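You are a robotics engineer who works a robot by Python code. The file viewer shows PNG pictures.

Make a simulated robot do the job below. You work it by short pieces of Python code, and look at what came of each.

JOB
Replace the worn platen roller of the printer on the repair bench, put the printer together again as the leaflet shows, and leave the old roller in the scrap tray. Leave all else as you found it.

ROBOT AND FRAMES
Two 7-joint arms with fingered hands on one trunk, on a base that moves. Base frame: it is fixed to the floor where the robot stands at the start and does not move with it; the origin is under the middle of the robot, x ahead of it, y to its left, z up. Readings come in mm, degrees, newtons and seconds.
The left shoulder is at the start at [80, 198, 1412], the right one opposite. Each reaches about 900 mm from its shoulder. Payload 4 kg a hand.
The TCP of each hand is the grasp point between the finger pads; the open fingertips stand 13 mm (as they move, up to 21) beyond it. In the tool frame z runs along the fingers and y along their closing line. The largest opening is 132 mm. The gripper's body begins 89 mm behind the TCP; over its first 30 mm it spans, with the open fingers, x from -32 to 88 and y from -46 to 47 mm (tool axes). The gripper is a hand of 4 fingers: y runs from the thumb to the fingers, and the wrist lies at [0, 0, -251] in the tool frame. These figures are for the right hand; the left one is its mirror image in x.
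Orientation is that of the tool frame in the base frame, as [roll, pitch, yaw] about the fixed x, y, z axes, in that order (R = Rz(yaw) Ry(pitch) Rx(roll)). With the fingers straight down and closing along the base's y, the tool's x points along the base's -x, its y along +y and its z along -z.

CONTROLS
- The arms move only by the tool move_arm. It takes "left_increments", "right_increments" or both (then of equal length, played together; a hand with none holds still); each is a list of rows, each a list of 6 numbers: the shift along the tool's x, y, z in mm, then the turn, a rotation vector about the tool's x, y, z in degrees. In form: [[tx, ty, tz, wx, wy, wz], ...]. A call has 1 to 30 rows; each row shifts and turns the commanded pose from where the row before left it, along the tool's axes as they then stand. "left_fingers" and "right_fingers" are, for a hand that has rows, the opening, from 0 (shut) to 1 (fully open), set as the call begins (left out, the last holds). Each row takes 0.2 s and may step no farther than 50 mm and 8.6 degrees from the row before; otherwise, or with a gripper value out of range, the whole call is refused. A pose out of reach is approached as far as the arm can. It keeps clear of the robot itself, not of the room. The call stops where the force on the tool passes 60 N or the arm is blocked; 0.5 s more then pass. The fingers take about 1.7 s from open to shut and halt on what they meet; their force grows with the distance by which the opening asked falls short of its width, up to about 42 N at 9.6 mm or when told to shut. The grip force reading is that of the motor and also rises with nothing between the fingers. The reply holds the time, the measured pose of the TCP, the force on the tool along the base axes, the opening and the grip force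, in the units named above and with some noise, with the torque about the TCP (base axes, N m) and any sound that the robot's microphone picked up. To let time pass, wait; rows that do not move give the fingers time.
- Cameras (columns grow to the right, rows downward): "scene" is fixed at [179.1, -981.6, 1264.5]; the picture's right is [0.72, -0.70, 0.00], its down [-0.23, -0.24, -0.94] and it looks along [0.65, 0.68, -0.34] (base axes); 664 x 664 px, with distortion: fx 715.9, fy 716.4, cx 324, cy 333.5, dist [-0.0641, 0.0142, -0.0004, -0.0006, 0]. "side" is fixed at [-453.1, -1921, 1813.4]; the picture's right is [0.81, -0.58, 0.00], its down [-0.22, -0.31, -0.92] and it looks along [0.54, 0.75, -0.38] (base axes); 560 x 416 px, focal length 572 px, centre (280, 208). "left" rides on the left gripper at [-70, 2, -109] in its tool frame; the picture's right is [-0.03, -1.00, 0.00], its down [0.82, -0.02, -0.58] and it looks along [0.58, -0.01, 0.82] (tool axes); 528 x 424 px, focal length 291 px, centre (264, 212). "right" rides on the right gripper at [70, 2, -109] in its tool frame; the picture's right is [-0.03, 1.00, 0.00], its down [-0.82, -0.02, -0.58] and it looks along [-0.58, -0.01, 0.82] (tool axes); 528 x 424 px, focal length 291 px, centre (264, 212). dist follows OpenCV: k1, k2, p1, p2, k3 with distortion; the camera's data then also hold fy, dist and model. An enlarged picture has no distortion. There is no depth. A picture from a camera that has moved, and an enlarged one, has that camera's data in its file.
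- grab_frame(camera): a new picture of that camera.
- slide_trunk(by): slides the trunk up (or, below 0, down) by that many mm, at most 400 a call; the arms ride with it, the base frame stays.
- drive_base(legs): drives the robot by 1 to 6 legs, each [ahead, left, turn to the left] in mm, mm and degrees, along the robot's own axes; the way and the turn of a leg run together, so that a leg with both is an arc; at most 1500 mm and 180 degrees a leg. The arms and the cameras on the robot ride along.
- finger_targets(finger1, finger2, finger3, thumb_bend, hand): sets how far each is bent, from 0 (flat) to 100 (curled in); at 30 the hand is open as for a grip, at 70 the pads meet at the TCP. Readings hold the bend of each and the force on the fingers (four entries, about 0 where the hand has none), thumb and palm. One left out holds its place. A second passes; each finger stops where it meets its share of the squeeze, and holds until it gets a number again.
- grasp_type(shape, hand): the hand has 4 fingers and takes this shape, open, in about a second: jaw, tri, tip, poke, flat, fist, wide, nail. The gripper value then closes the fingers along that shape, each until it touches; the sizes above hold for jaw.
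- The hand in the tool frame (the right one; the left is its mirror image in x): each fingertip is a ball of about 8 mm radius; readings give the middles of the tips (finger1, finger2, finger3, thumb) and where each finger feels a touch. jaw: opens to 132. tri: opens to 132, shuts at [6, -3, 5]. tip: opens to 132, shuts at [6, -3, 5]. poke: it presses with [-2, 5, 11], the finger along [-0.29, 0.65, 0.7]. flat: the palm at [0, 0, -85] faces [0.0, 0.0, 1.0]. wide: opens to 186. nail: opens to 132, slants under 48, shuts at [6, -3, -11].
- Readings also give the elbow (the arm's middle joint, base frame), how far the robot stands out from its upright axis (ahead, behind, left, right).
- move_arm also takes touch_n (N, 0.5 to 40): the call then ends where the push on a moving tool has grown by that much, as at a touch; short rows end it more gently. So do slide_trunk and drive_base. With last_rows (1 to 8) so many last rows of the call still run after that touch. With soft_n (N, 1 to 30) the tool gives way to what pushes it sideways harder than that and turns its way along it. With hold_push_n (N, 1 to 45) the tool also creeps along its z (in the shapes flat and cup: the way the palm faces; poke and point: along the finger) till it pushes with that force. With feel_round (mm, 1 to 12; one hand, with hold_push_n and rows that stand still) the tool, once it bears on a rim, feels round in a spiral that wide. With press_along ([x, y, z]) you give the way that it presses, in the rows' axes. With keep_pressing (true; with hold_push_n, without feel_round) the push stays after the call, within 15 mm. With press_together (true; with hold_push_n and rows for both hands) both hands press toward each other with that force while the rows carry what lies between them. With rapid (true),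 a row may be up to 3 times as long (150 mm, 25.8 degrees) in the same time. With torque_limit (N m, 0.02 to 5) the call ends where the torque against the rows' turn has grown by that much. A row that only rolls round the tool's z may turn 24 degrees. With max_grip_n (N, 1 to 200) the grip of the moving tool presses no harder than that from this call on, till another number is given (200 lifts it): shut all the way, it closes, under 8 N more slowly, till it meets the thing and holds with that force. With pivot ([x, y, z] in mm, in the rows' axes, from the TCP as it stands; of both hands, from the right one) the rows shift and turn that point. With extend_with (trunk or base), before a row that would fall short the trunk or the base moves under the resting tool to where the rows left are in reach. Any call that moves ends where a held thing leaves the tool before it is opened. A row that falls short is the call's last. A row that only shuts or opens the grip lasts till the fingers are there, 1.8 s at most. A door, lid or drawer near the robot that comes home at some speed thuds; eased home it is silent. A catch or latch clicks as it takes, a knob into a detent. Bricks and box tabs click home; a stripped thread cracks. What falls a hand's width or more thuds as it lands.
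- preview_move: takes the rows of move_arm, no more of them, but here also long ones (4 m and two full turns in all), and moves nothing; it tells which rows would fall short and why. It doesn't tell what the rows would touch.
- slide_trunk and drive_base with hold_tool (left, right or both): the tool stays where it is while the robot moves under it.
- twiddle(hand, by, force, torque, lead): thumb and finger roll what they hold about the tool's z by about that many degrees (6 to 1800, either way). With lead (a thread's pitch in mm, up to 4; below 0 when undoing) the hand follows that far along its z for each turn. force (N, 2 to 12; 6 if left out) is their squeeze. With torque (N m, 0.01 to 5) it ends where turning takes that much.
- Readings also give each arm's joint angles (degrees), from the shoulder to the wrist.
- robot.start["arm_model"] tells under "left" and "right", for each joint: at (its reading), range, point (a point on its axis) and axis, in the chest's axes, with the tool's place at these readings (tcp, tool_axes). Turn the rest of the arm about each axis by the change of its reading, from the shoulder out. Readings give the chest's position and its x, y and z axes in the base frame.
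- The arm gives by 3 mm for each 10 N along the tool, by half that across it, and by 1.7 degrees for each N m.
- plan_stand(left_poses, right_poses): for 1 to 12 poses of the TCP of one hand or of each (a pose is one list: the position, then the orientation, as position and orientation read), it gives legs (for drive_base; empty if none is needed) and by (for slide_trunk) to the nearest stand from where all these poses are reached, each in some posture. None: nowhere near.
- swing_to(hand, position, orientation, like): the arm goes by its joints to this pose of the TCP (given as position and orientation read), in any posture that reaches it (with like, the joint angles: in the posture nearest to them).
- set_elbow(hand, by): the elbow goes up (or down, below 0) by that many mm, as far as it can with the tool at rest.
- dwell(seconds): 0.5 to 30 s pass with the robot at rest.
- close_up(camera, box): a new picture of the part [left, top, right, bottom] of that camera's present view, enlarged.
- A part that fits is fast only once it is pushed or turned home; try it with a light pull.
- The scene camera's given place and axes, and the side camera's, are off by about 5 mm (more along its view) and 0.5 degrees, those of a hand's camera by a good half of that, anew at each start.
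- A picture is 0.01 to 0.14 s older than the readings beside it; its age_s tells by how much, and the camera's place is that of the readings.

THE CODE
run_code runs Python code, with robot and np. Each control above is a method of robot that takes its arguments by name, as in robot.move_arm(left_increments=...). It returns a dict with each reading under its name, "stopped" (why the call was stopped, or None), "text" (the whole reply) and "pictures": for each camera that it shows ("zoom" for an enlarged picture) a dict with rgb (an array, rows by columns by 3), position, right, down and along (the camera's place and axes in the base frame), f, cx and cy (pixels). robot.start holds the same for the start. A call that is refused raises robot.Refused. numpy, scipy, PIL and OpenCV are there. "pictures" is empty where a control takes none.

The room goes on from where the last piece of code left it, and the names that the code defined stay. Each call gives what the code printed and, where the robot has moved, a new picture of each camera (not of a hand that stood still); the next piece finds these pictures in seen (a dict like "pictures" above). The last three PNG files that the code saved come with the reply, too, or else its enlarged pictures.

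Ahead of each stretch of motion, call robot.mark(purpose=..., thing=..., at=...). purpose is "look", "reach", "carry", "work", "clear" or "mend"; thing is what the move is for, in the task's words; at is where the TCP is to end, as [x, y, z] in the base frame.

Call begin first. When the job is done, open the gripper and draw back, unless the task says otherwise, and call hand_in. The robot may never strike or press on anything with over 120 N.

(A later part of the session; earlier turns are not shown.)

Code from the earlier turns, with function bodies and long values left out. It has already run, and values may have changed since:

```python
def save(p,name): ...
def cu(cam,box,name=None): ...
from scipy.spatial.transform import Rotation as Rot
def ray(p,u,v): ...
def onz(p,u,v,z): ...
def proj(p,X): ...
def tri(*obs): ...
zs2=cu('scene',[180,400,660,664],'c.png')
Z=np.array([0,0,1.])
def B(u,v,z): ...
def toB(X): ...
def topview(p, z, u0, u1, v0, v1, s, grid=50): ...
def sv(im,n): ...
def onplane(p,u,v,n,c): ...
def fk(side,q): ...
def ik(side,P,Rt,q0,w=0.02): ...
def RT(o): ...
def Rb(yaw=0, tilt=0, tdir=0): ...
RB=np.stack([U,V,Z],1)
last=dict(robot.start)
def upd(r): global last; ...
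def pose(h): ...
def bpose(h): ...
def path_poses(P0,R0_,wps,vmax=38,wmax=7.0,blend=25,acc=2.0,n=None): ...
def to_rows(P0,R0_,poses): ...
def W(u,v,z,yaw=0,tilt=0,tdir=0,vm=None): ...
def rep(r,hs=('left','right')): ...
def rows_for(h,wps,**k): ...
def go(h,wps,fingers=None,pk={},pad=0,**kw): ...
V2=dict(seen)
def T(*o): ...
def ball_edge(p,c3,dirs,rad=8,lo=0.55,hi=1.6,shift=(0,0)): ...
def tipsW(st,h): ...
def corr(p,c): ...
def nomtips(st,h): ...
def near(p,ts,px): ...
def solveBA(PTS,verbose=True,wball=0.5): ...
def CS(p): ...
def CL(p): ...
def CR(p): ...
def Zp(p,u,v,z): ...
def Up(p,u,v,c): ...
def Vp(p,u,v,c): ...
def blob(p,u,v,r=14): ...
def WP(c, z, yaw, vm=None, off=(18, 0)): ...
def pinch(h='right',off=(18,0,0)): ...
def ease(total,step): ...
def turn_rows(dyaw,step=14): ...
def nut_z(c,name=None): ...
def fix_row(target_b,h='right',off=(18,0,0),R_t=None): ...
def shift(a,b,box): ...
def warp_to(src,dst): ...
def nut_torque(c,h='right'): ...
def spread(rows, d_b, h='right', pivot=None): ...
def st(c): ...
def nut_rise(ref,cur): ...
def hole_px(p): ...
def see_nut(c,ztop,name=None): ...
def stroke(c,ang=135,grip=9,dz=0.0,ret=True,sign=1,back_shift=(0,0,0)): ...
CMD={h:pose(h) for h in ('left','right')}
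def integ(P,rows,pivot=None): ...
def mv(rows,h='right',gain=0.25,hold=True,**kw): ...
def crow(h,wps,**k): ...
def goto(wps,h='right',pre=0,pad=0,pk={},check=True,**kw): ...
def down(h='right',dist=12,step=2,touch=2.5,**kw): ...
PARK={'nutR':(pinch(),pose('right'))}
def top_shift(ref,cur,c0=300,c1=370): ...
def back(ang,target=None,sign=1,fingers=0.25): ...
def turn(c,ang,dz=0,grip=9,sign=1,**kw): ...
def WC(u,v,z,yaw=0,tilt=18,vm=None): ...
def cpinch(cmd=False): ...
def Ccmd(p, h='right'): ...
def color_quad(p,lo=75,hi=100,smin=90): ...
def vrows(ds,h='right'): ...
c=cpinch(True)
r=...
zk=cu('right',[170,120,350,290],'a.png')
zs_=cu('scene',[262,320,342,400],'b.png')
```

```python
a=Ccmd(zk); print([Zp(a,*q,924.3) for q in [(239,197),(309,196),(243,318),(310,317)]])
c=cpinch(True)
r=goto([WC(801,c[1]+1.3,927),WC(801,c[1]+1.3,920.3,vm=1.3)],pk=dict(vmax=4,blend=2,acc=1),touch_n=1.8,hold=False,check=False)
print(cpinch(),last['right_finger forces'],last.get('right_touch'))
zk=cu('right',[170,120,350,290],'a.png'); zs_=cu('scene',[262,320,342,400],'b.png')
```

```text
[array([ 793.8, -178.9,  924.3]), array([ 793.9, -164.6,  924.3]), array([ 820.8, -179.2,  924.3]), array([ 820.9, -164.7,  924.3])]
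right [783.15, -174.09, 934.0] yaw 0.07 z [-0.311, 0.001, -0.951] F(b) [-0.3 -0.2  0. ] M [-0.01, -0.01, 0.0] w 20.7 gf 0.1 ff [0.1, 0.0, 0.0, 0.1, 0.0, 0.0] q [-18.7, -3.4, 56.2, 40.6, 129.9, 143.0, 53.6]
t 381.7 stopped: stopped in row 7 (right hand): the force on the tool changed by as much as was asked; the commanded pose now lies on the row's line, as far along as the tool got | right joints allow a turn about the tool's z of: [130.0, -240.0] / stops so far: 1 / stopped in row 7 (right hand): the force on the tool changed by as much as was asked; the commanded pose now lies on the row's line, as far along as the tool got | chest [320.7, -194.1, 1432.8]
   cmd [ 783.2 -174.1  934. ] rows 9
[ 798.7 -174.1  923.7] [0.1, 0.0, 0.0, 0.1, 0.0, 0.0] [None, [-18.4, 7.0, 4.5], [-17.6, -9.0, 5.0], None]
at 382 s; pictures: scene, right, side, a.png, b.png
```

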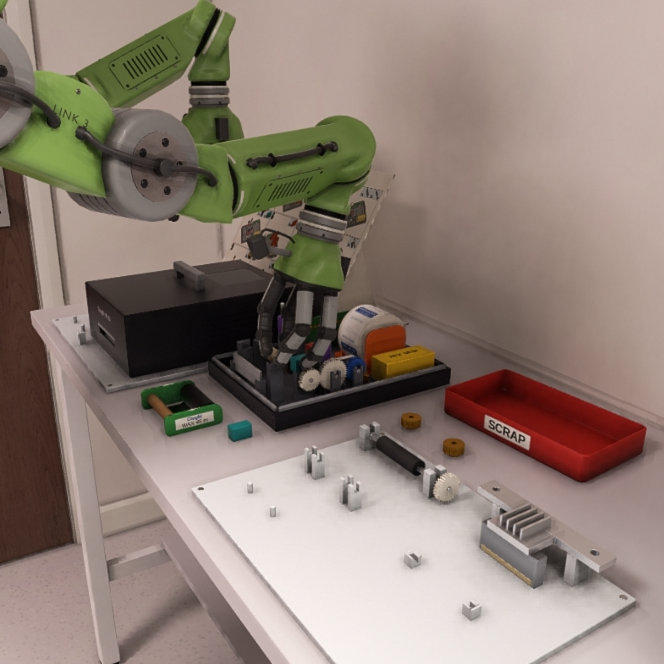

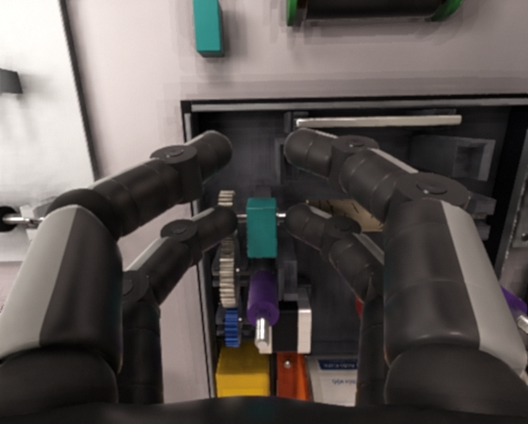

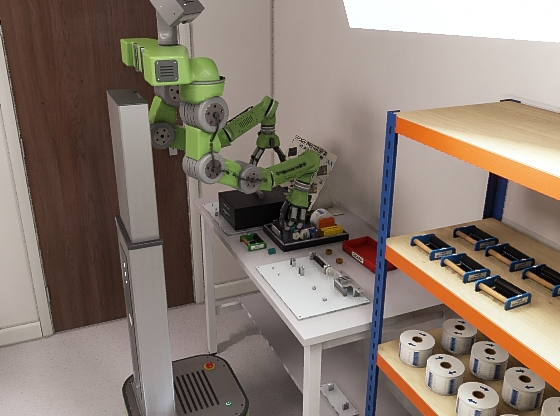

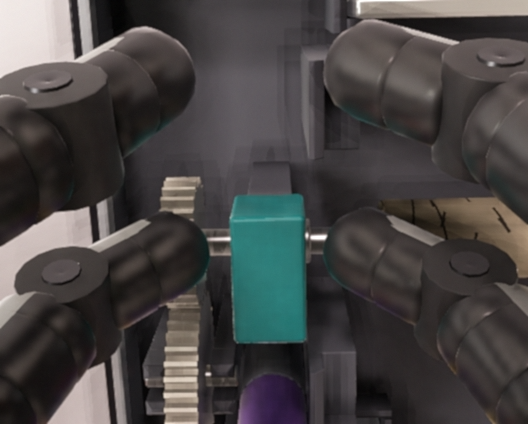

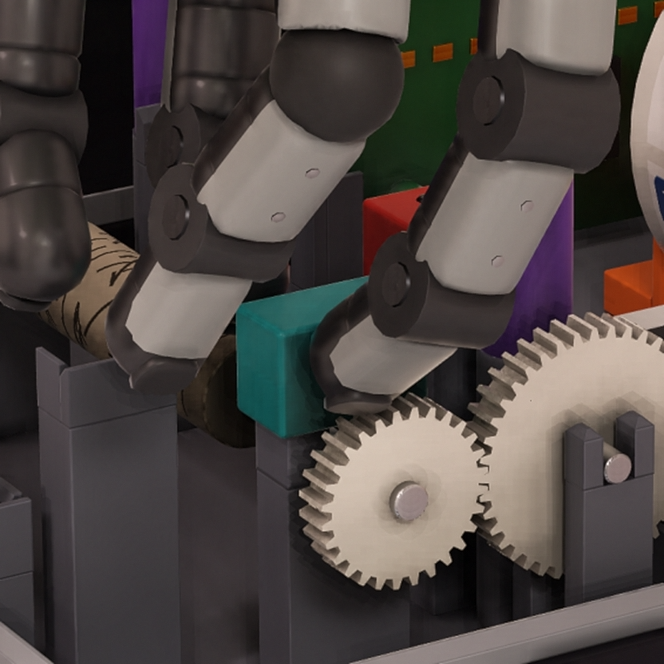

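```python
def upd(r):
    global last
    last={k:v for k,v in last.items() if not k.endswith(('_touch','mean force'))}; last.update(r); return r
r=mv([[0]*6]+vrows([-0.8,-0.8,-0.8,-0.6]),right_fingers=0.105,touch_n=2.0,hold=False); rep(r,('right',)); print(cpinch(),last['right_fingertips'],last.get('right_touch'))
zk=cu('right',[170,120,350,290],'a.png'); zs_=cu('scene',[262,320,342,400],'b.png')
```

```text
right [783.97, -172.68, 937.1] yaw 0.07 z [-0.311, 0.001, -0.951] F(b) [-0.   1.  -0.1] M [0.02, 0.04, -0.04] w 12.9 gf 0.2 ff [0.1, 0.0, 0.0, 0.1, 0.0, 0.0] q [-18.8, -3.6, 56.8, 40.5, 129.4, 143.6, 53.3]
t 383.0 stopped: stopped in row 2 (right hand): the force on the tool changed by as much as was asked; the commanded pose now lies on the row's line, as far along as the tool got | right joints allow a turn about the tool's z of: [130.0, -240.0] / stops so far: 1 / stopped in row 2 (right hand): the force on the tool changed by as much as was asked; the commanded pose now lies on the row's line, as far along as the tool got | chest [321.1, -194.1, 1432.7]
[ 799.5 -172.6  926.8] [[17.7, 15.7, 5.2], [-18.1, 18.1, 7.0], [-17.9, -17.8, 7.0], [17.8, -15.7, 5.8]] None
at 383 s; pictures: scene, right, side, a.png, b.png
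```

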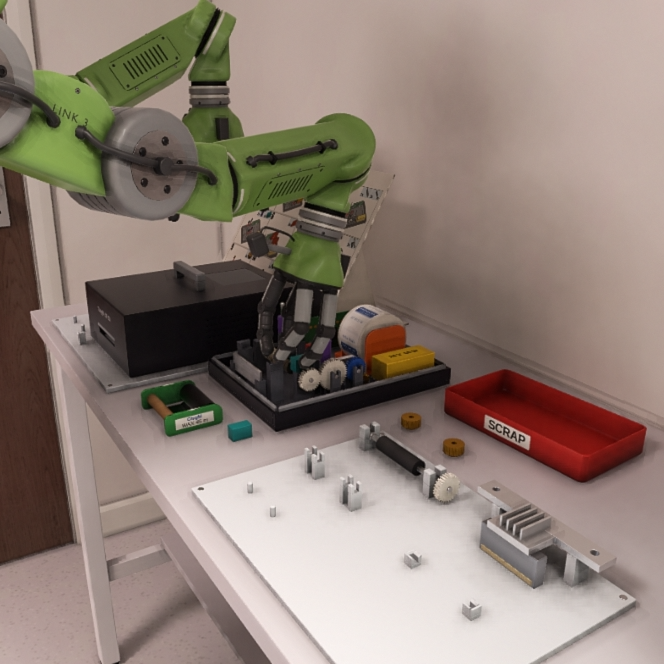

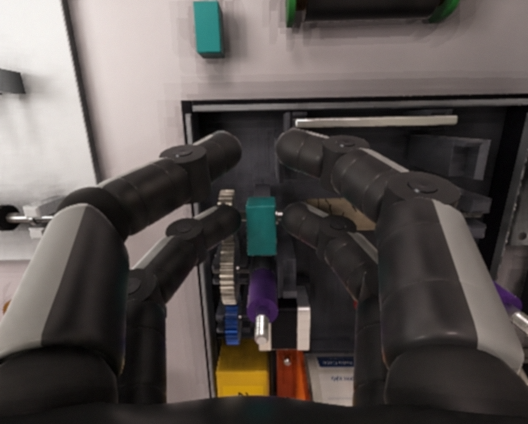

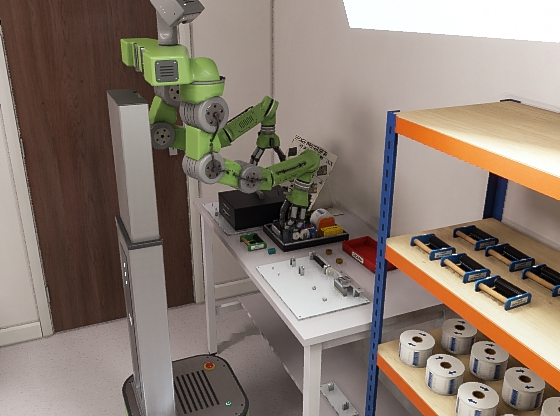

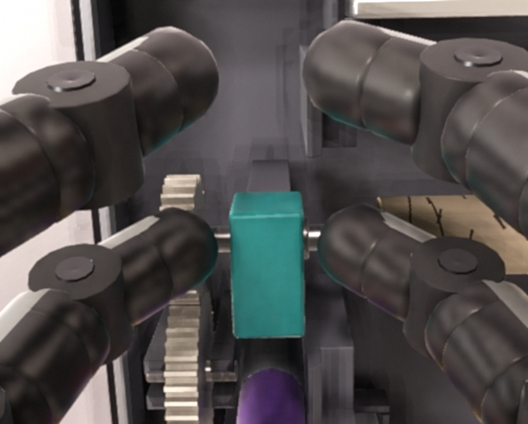

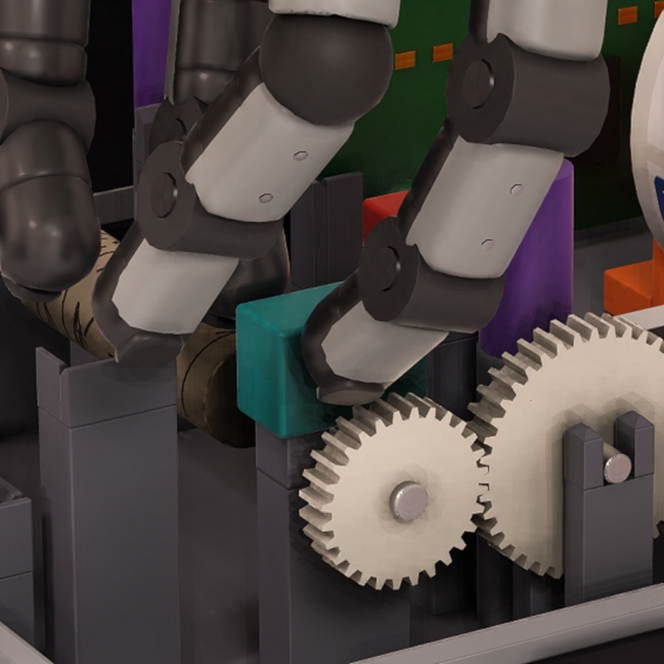

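```python
r=mv([[0]*6]*2,right_fingers=0.112); print(cpinch(),last['right_fingertips'],last['right_finger forces'])
r=mv(vrows([-1,-1.2,-1,-0.8,-0.7,-0.7,-0.6]),touch_n=2.5,hold=False); rep(r,('right',)); print(cpinch(),last['right_fingertips'],last.get('right_touch'))
zk=cu('right',[170,120,350,290],'a.png'); zs_=cu('scene',[262,320,342,400],'b.png')
```

```text
[ 799.4 -172.9  929.7] [[17.7, 15.7, 5.2], [-17.5, 14.7, 5.2], [-17.9, -15.7, 5.5], [17.8, -15.7, 5.8]] [0.0, 0.0, 0.0, 0.1, 0.1, 0.0]
right [784.77, -172.61, 934.5] yaw 0.07 z [-0.311, 0.001, -0.951] F(b) [0.2 0.1 2. ] M [-0.05, -0.02, 0.02] w 13.8 gf 0.0 ff [0.0, 0.0, 1.0, 0.0, 0.1, 0.0] q [-18.7, -3.1, 55.6, 40.8, 130.1, 142.7, 53.8]
t 385.2 stopped: None | right joints allow a turn about the tool's z of: [130.0, -240.0] / stops so far: 1 | chest [320.4, -194.0, 1432.8]
[ 800.3 -172.6  924.2] [[17.7, 15.7, 5.2], [-18.1, 16.2, 5.6], [-19.2, -14.9, 5.4], [17.8, -15.7, 5.8]] [None, None, [-22.3, -16.2, 14.2], None]
at 385 s; pictures: scene, right, side, a.png, b.png
```

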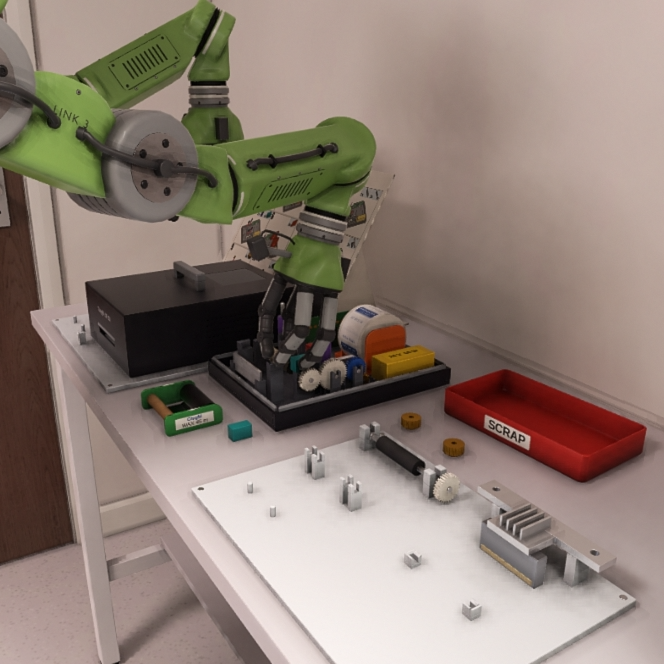

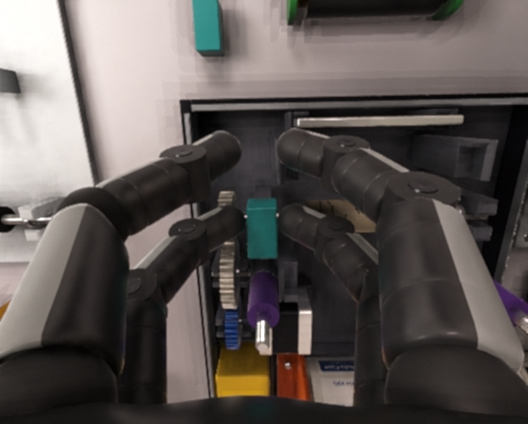

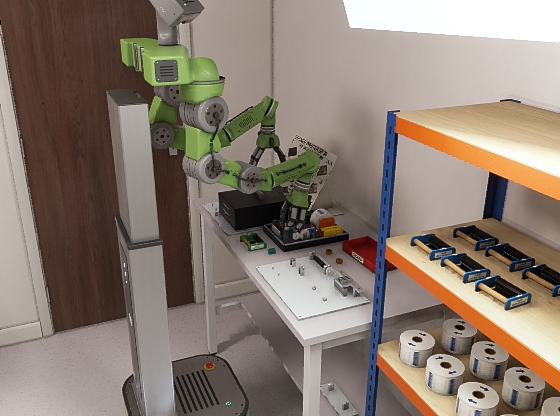

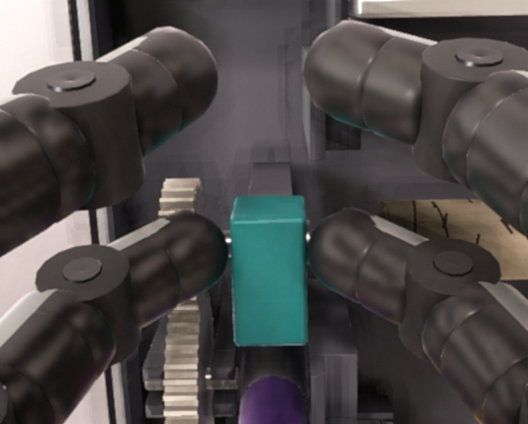

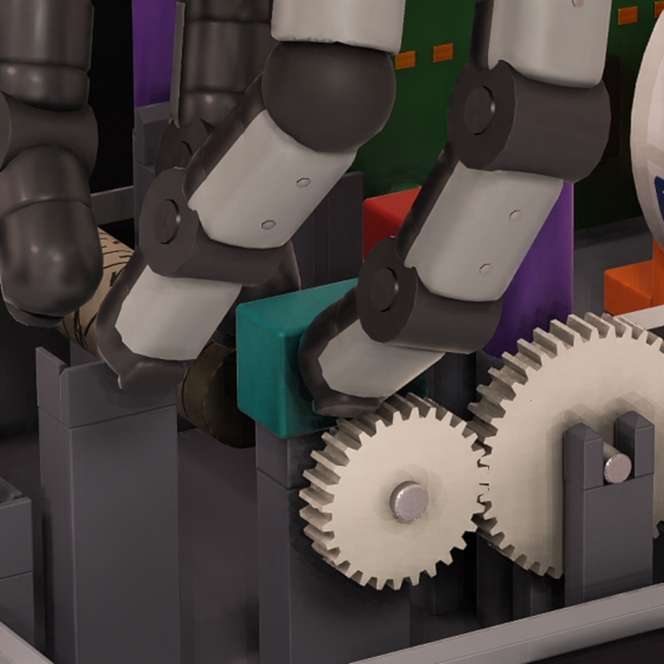

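```python
r=mv(vrows([-0.8,-0.8])+[[0]*6]*3,right_fingers=0.0,max_grip_n=16); rep(r,('right',)); print(cpinch(),last['right_fingertips'],last.get('right_touch'))
zcapR_home=cu('right',[170,120,350,290],'a.png'); zs_=cu('scene',[262,320,342,400],'b.png')
```

```text
right [783.4, -172.91, 931.0] yaw 0.07 z [-0.311, 0.001, -0.951] F(b) [-1.5  0.1 -0.1] M [-0.03, 0.01, 0.01] w 2.4 gf 16.0 ff [0.0, 14.3, 14.7, 0.0, 0.0, 0.0] q [-18.7, -3.1, 55.2, 40.9, 130.3, 142.4, 54.1]
t 386.8 stopped: None | left joints allow a turn about the tool's z of: [110.0, -250.0] / right joints allow a turn about the tool's z of: [130.0, -240.0] / stops so far: 1 | chest [320.4, -194.2, 1432.8]
[ 799.  -172.9  920.7] [[17.9, 6.6, 3.8], [-18.7, 13.4, 4.6], [-17.4, -12.2, 5.9], [18.1, -4.1, 3.6]] [None, [-17.4, 7.5, 5.8], [-17.7, -7.3, 5.4], None]
at 387 s; pictures: scene, right, side, a.png, b.png
```

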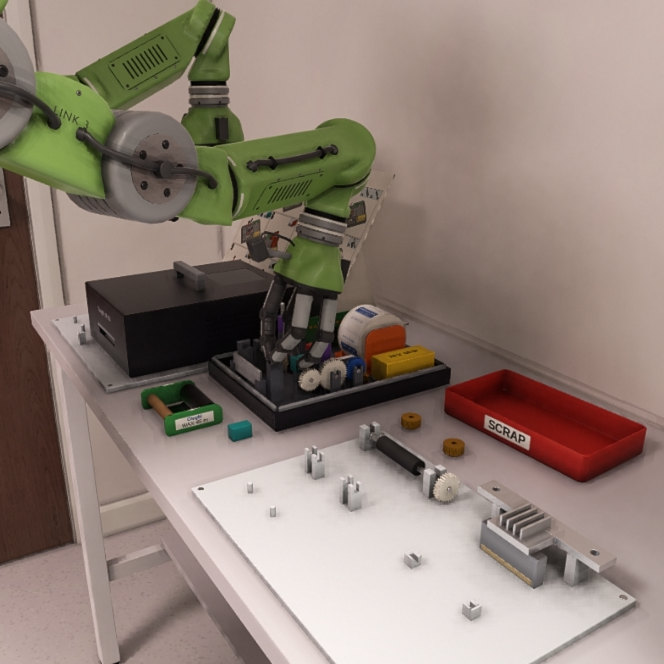

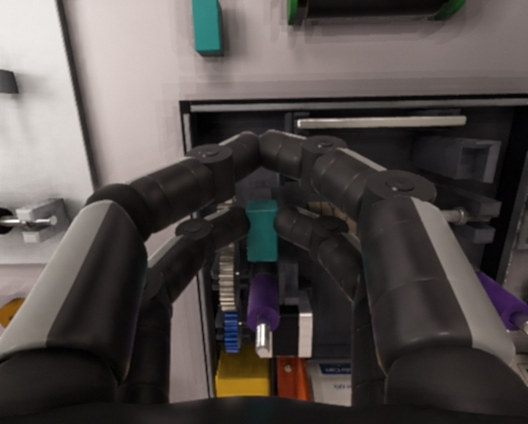

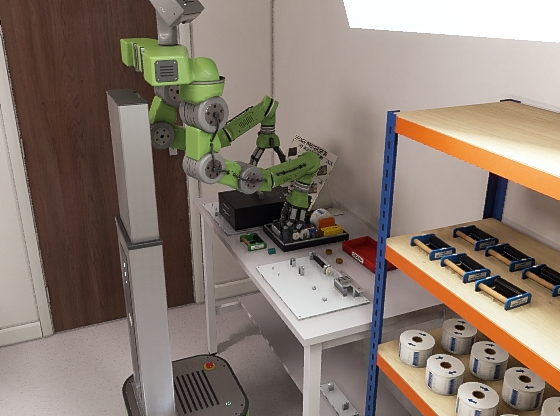

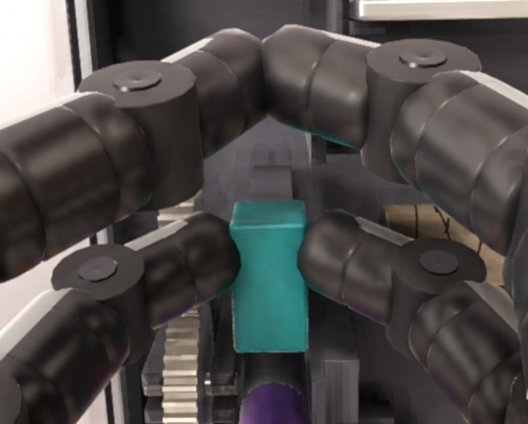

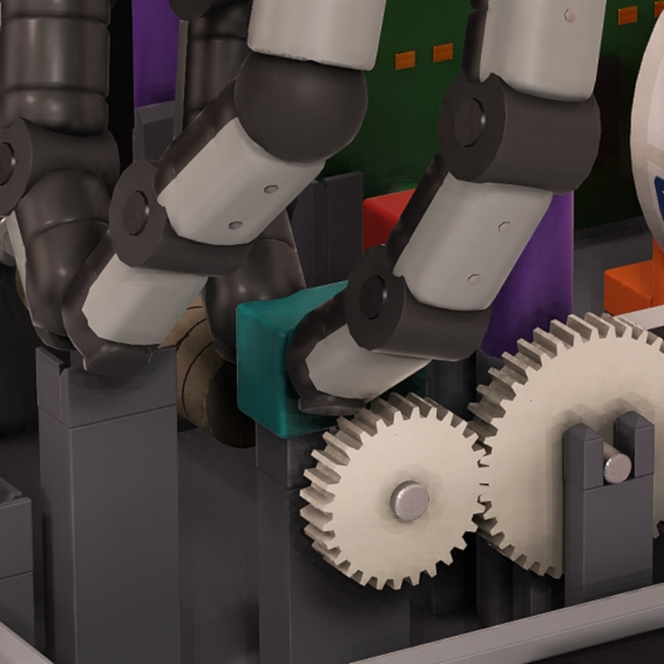

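```python
CAPR_HOME=(CMD['right'],pose('right'))
robot.mark(purpose='work',thing='right bearing cap',at=WC(800,-173,950)[0].tolist())
r=mv(vrows([1,2,3,3,4,4,4,4,3,2]),touch_n=12,hold=False); rep(r,('right',)); print(cpinch(),last['right_fingertips'],last.get('right_touch'))
zcapR_up=cu('right',[170,120,350,290],'b.png'); CAPR_UP_S=cu('scene',[262,320,342,400],'c.png')
```

```text
right [784.22, -172.42, 961.5] yaw 0.04 z [-0.311, 0.003, -0.951] F(b) [ 0.   0.7 -0.1] M [0.02, -0.04, 0.01] w 2.4 gf 15.7 ff [0.0, 14.6, 14.6, 0.0, 0.0, 0.0] q [-18.8, -5.1, 62.3, 38.7, 125.6, 148.5, 49.6]
t 389.3 stopped: None | right joints allow a turn about the tool's z of: [130.0, -230.0] / heard: pop / stops so far: 1 | chest [320.4, -194.1, 1432.8]
[ 799.8 -172.4  951.2] [[17.9, 6.6, 3.8], [-18.7, 13.4, 4.6], [-17.4, -12.2, 5.9], [18.1, -4.1, 3.6]] [None, [-17.7, 7.7, 5.2], [-17.5, -7.1, 4.9], None]
at 389 s; pictures: scene, right, side, b.png, c.png
```

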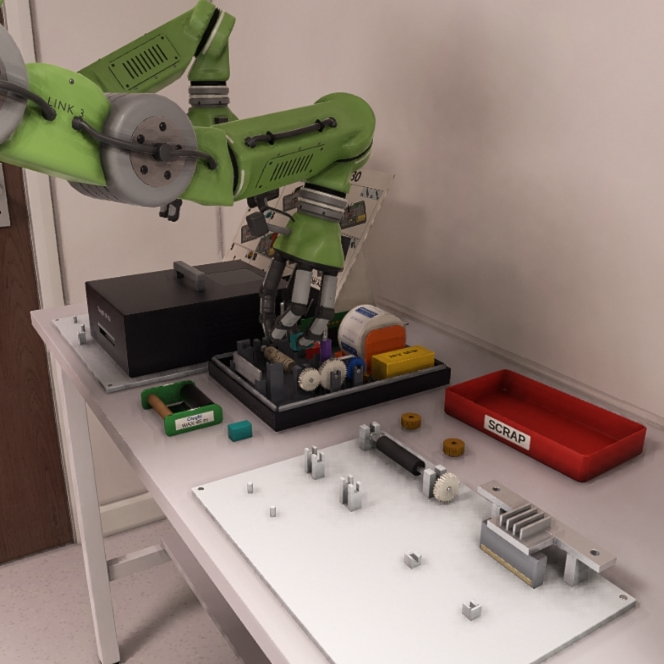

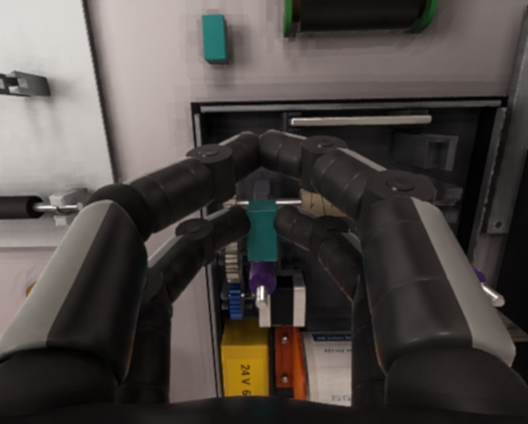

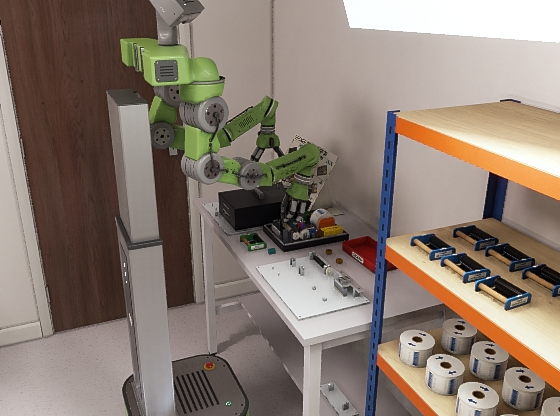

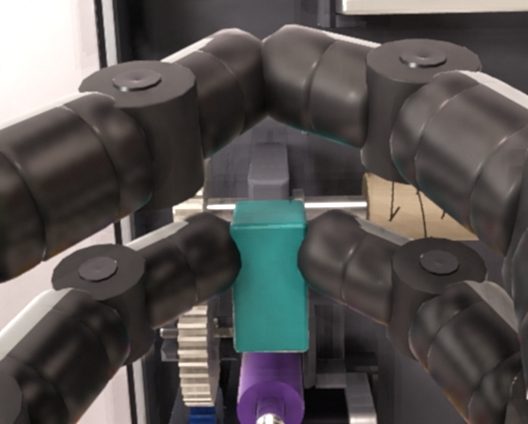

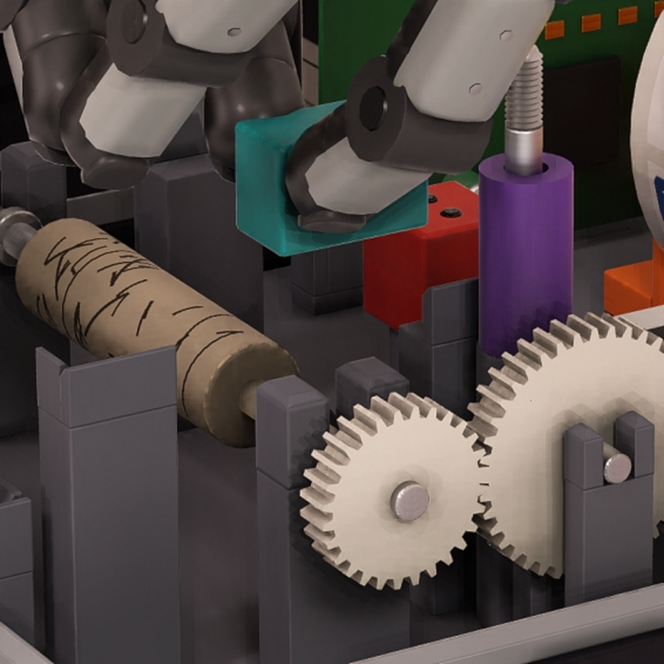

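```python
robot.mark(purpose='carry',thing='right bearing cap',at=WC(697,-254,865)[0].tolist())
r=goto([WC(770,-195,955),WC(697,-254,930),WC(697,-254,872,vm=18)],pk=dict(blend=30,vmax=30))
if r and not r['stopped']: r=down(dist=14,step=1.5,touch=2.5)
print(cpinch()); PARK['capR']=(cpinch(True),CMD['right'])
zk=cu('right',[170,120,350,290],'a.png')
```

```text
right [680.8, -253.42, 883.9] yaw -0.07 z [-0.311, -0.001, -0.951] F(b) [ 0.3 -0.3  0.4] M [0.02, -0.01, 0.01] w 2.4 gf 16.4 ff [0.1, 14.6, 14.6, 0.0, 0.0, 0.0] q [-11.3, -32.0, 63.2, 57.6, 132.9, 135.2, 51.2]
t 392.3 stopped: None | left joints allow a turn about the tool's z of: [100.0, -250.0] / right joints allow a turn about the tool's z of: [140.0, -230.0] / stops so far: 1 | chest [317.9, -193.6, 1433.2]
   cmd [ 681.3 -253.9  882.7] rows 10
right [682.07, -254.06, 875.6] yaw -0.07 z [-0.311, -0.001, -0.951] F(b) [-0.1  0.1  0.4] M [0.0, 0.04, 0.0] w 2.5 gf 16.0 ff [0.0, 15.3, 15.3, 0.0, 0.1, 0.0] q [-11.3, -30.9, 61.4, 57.5, 133.9, 133.8, 52.2]
t 394.9 stopped: stopped in row 10 (right hand): the force on the tool changed by as much as was asked; the commanded pose now lies on the row's line, as far along as the tool got | right joints allow a turn about the tool's z of: [130.0, -230.0] / stops so far: 1 / stopped in row 10 (right hand): the force on the tool changed by as much as was asked; the commanded pose now lies on the row's line, as far along as the tool got | chest [318.1, -193.8, 1433.1]
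[ 697.6 -254.1  865.3]
at 395 s; pictures: scene, right, side, a.png
```

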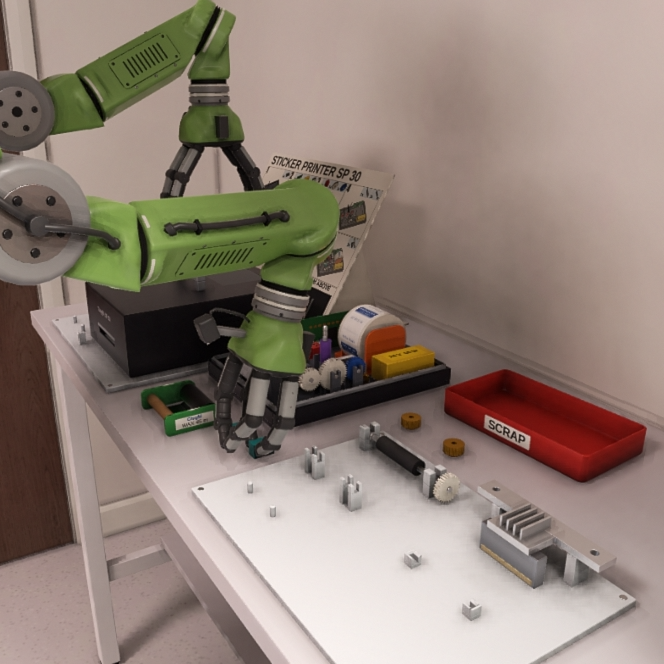

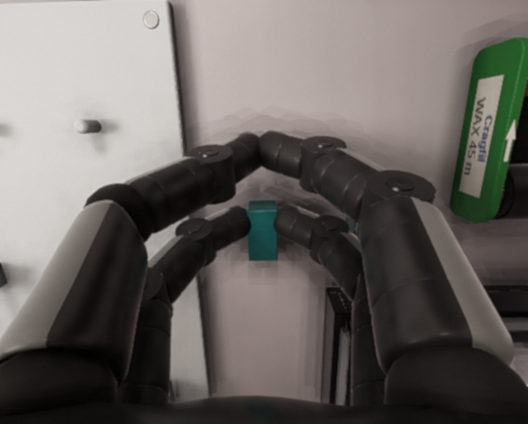

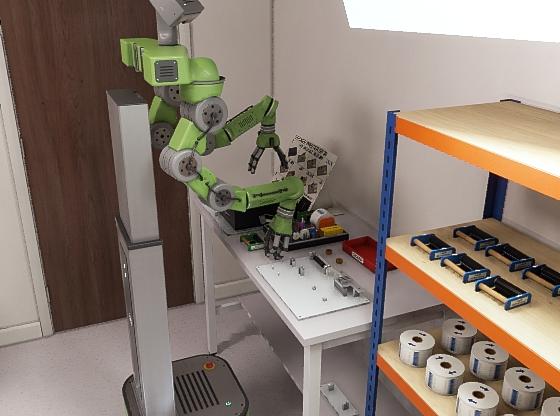

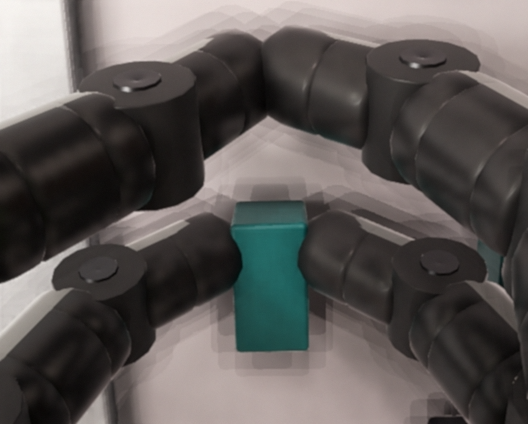

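```python
robot.mark(purpose='reach',thing='worn platen roller',at=B(805.8,-116,904).tolist())
c=cpinch(True)
r=goto([WC(c[0],c[1],905,vm=15),W(720,-215,975,25,8,180),W(805.8,-116,985,90),W(805.8,-116,945,90,vm=14)],pre=1,pad=1,pk=dict(blend=20,vmax=28,wmax=8),right_fingers=0.23,max_grip_n=200)
zk=cu('right',[150,10,370,290],'a.png'); zs_=cu('scene',[210,400,280,470],'b.png')
```

```text
right [804.62, -116.64, 944.9] yaw 89.6 z [-0.0, -0.002, -1.0] F(b) [ 0.8 -0.4 -0.1] M [0.01, -0.01, 0.03] w 31.2 gf 0.0 ff [0.1, 0.0, 0.0, 0.1, 0.1, 0.0] q [-28.5, -14.2, 68.3, 41.9, 140.1, 118.1, -10.9]
t 400.8 stopped: None | left joints allow a turn about the tool's z of: [110.0, -250.0] / right joints allow a turn about the tool's z of: [190.0, -170.0] / stops so far: 1 | chest [318.4, -193.2, 1433.2]
   cmd [ 805.5 -116.2  945. ] rows 22
at 401 s; pictures: scene, right, side, a.png, b.png
```

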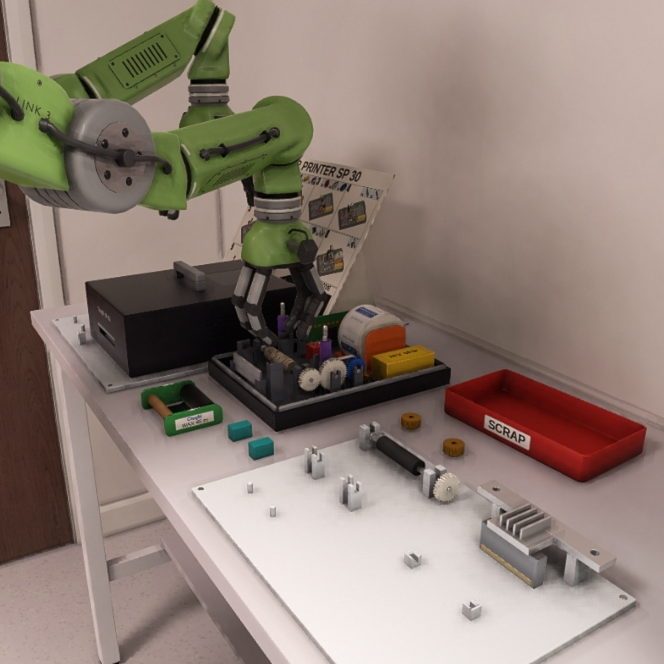

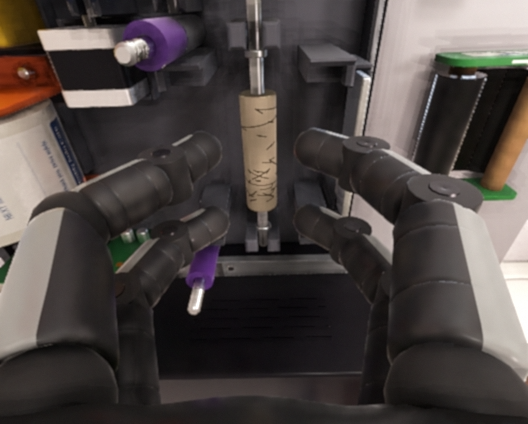

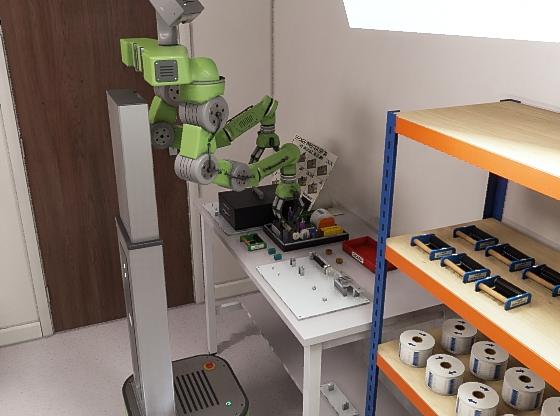

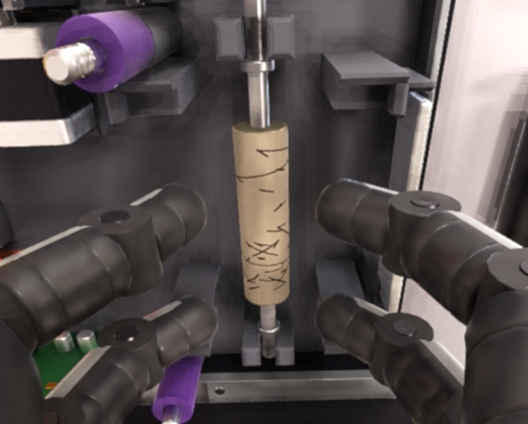

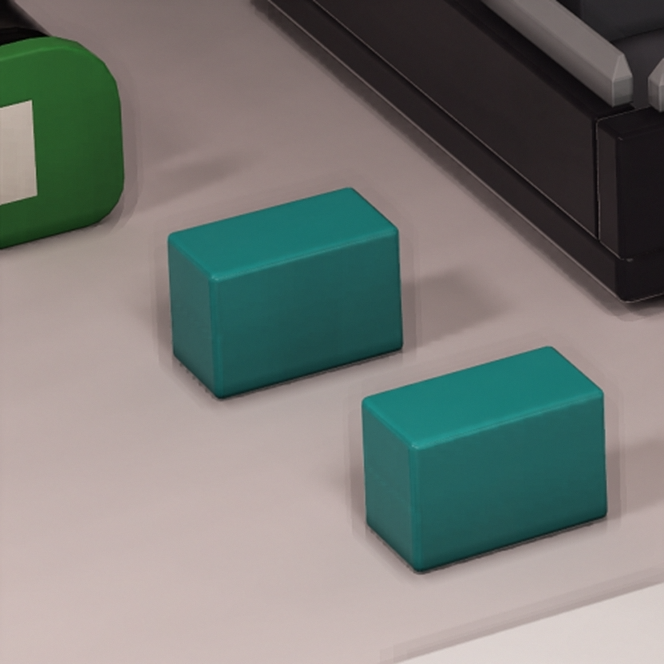

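```python
zold_pre=zk; ZOLD_PRE=Ccmd(zk)
r=goto([W(805.6,-116,904,89.8)],pad=1,pk=dict(vmax=9),check=False)
zold_open=cu('right',[150,0,370,300])
if np.linalg.norm(last['right_wrist_force'])<3:
    r=mv([[0]*6]*4,right_fingers=0.0,max_grip_n=15); rep(r,('right',)); print(last['right_fingertips'],last.get('right_touch'))
    ROLL_HOME=(CMD['right'],pose('right')); zold_home=cu('right',[150,0,370,300],'a.png'); zold_home_a=cu('right',[200,0,320,110]); zold_home_b=cu('right',[205,210,325,306]); zold_home_s=cu('scene',[245,325,335,415])
    robot.mark(purpose='carry',thing='worn platen roller',at=B(1005,-385,875).tolist())
    r=mv(vrows([1,2,3,4,5,5,5,5,4,3,2]),touch_n=10,hold=False); rep(r,('right',)); print(last['right_fingertips'],last.get('right_touch'))
    zold_up=cu('right',[150,0,370,300],'b.png'); zold_up_s=cu('scene',[245,315,335,405],'c.png'); ROLL_UP=(CMD['right'],pose('right'))
```

```text
right [805.7, -115.99, 903.1] yaw 89.6 z [-0.0, -0.002, -1.0] F(b) [-0.1 -0.3  1. ] M [-0.0, 0.01, -0.02] w 31.2 gf 0.0 ff [0.1, 0.1, 0.0, 0.0, 0.1, 0.1] q [-28.5, -11.5, 60.9, 41.4, 144.0, 110.7, -7.0]
t 402.6 stopped: None | left joints allow a turn about the tool's z of: [110.0, -250.0] / right joints allow a turn about the tool's z of: [180.0, -170.0] / stops so far: 1 | chest [319.1, -193.7, 1432.4]
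   cmd [ 805.6 -116.   903.8] rows 8
right [805.92, -116.05, 902.9] yaw 89.7 z [0.0, -0.0, -1.0] F(b) [ 0.8  1.2 -1.5] M [0.0, -0.01, -0.02] w 14.5 gf 15.1 ff [13.6, 13.4, 13.1, 0.0, 13.4, 0.0] q [-28.5, -11.5, 60.9, 41.4, 144.1, 110.6, -7.0]
t 404.2 stopped: None | left joints allow a turn about the tool's z of: [110.0, -250.0] / right joints allow a turn about the tool's z of: [180.0, -170.0] / stops so far: 1 | chest [319.4, -193.8, 1432.4]
[[18.5, 14.1, 3.6], [-17.7, 14.5, 5.8], [-17.8, -14.0, 4.6], [18.2, -13.7, 3.9]] [[18.5, 9.3, 4.5], [-18.0, 9.2, 3.6], [-18.2, -9.2, 2.5], [18.0, -9.4, 3.4]]
right [805.58, -114.48, 943.4] yaw 89.7 z [0.0, -0.0, -1.0] F(b) [ 0.2  0.  -0.6] M [0.03, -0.04, 0.03] w 15.0 gf 14.9 ff [13.6, 13.4, 12.9, 0.0, 13.0, 0.0] q [-28.6, -13.7, 67.2, 42.5, 140.1, 118.1, -10.9]
t 406.9 stopped: None | right joints allow a turn about the tool's z of: [190.0, -170.0] / stops so far: 1 | chest [319.1, -193.8, 1432.4]
[[18.5, 14.1, 3.6], [-17.7, 14.5, 5.8], [-17.8, -14.0, 4.6], [18.2, -13.7, 3.9]] [[18.0, 9.0, 4.5], [-18.6, 8.4, 3.4], [-19.1, -8.8, 3.1], [17.1, -9.4, 3.2]]
at 407 s; pictures: scene, right, side, a.png, b.png, c.png
```

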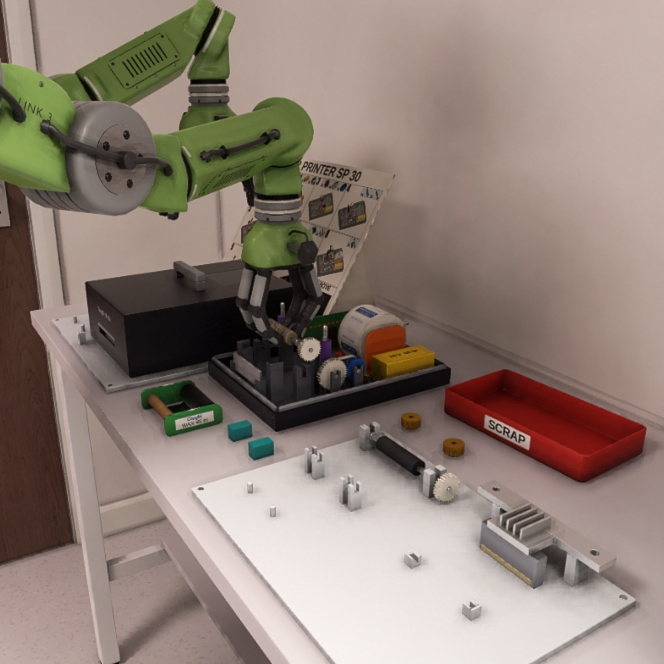

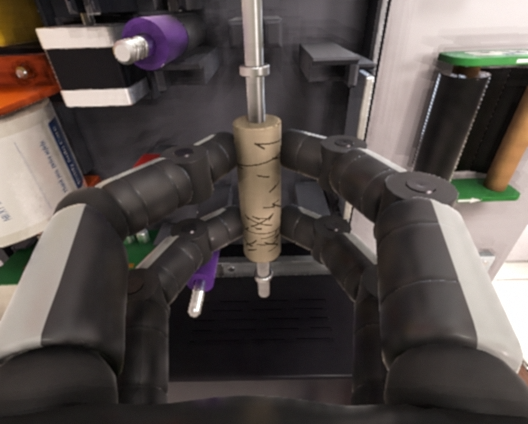

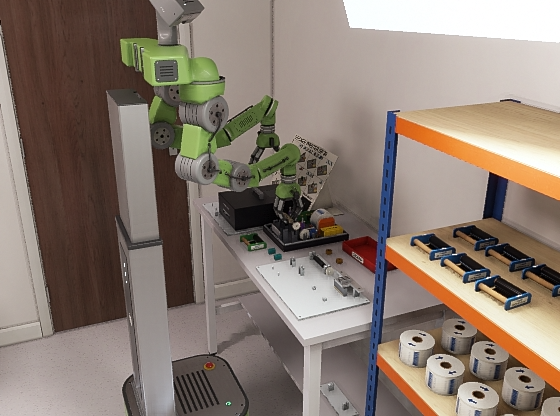

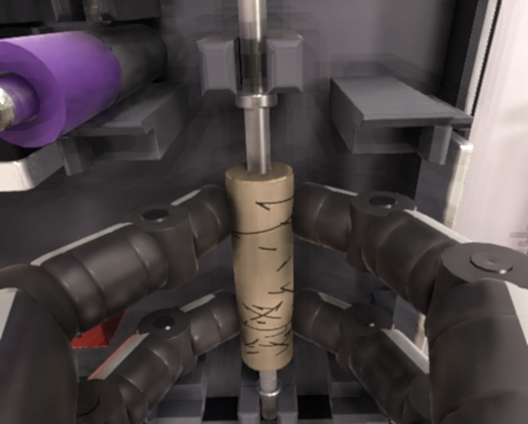

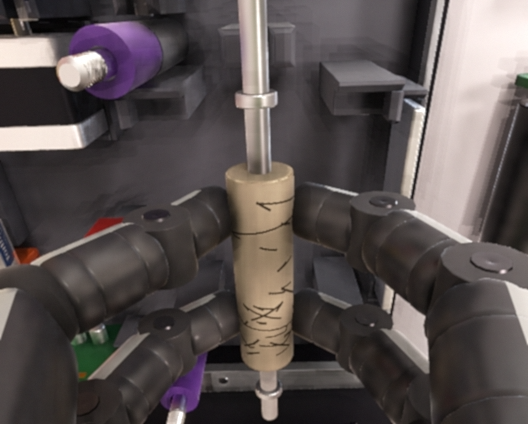

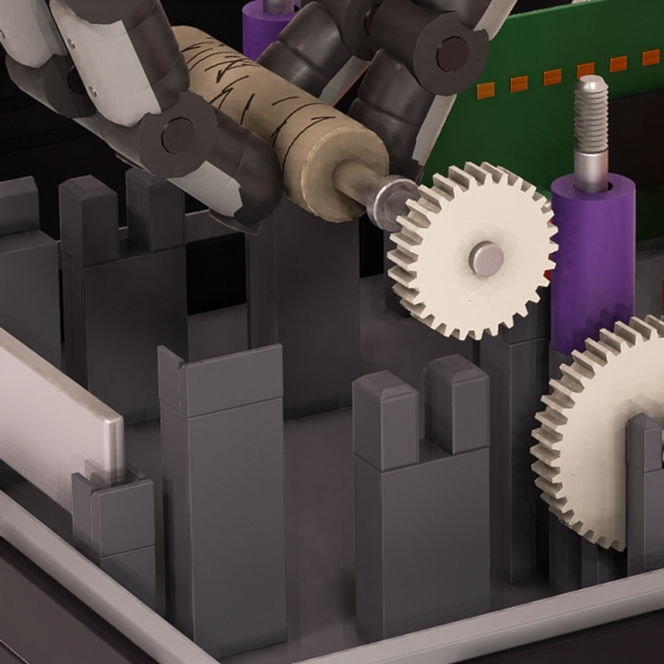

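```python
s=CS(zs2)
b=Zp(s,552,390,850); print('bottom near',b,Zp(s,362,296,850),Zp(s,635,352,850)); zt=Up(s,552,356,b[0]-2)[2]; print(zt)
print([Zp(s,*q,zt) for q in [(360,263),(443,236),(639,316),(552,356)]])
a=CR(V2['right']); print([Zp(a,*q,zt) for q in [(443,95),(295,222),(356,279),(517,173)]])
for P,t in [((1005,-385,872),0),((1000,-385,872),8)]:
    q,e=ik('right',np.array(P)-[351,-122,1430],Rb(90,t,0),np.array(last['right_joint angles'])); print(q,e)
```

```text
bottom near [ 974.6 -495.1  850. ] [ 957.3 -285.1  850. ] [1085.2 -491.6  850. ]
880.0255406824319
[array([ 961.3, -275. ,  880. ]), array([1078.7, -267.9,  880. ]), array([1091.9, -485.6,  880. ]), array([ 972.6, -492.3,  880. ])]
[array([ 942.7, -288.1,  880. ]), array([ 952., -481.,  880.]), array([1088.1, -490.9,  880. ]), array([1075.4, -272.1,  880. ])]
[  6.6  61.4 -11.7  18.8 157.5  79.3 -29.1] 5.979351644190201
[  7.1  33.5  21.5  22.  157.6  81.9 -30.8] 0.039600988313115634
at 407 s; pictures: none, as the robot has not moved
```

```python
Rt=RB@Rot.from_euler('x',-3.3,degrees=True).as_matrix()@Rb(92,13,0)
wps=[W(805.8,-118,985,90,vm=20),W(850,-260,990,90),(B(1015,-376,935),Rt),(B(1023,-376,880),Rt,16)]
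r=goto(wps,pk=dict(blend=30,vmax=32))
if r and not r['stopped']: r=down(dist=18,step=1.8,touch=2.5); print(last.get('right_touch'))
zs_=cu('scene',[450,340,650,500],'b.png')
```

```text
right [1022.87, -376.33, 880.6] yaw 92.83 z [0.229, -0.06, -0.972] F(b) [ 0.2  0.  -0.7] M [0.01, -0.06, 0.01] w 15.0 gf 14.9 ff [13.4, 13.2, 12.7, 0.0, 12.8, 0.1] q [4.6, 29.1, 27.0, 22.6, 155.7, 76.9, -27.8]
t 411.4 stopped: None | left joints allow a turn about the tool's z of: [110.0, -250.0] / right joints allow a turn about the tool's z of: [200.0, -140.0] / stops so far: 1 | chest [320.8, -194.7, 1432.7]
   cmd [1023.  -376.1  880.1] rows 19
right [1024.33, -377.85, 872.2] yaw 92.82 z [0.227, -0.06, -0.972] F(b) [-0.2  0.7 -1.4] M [0.02, 0.0, 0.01] w 15.0 gf 14.8 ff [13.3, 13.9, 13.2, 0.0, 12.9, 0.0] q [4.6, 30.8, 24.3, 21.9, 156.4, 74.9, -27.1]
t 413.4 stopped: stopped in row 7 (right hand): the force on the tool changed by as much as was asked; the commanded pose now lies on the row's line, as far along as the tool got | right joints allow a turn about the tool's z of: [200.0, -140.0] / stops so far: 1 / stopped in row 7 (right hand): the force on the tool changed by as much as was asked; the commanded pose now lies on the row's line, as far along as the tool got | chest [321.2, -195.0, 1432.7]
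[[17.9, 8.9, 4.6], [-17.6, 9.1, 4.4], [-18.6, -9.6, 2.8], [17.9, -8.8, 2.7]]
at 413 s; pictures: scene, right, side, b.png
```

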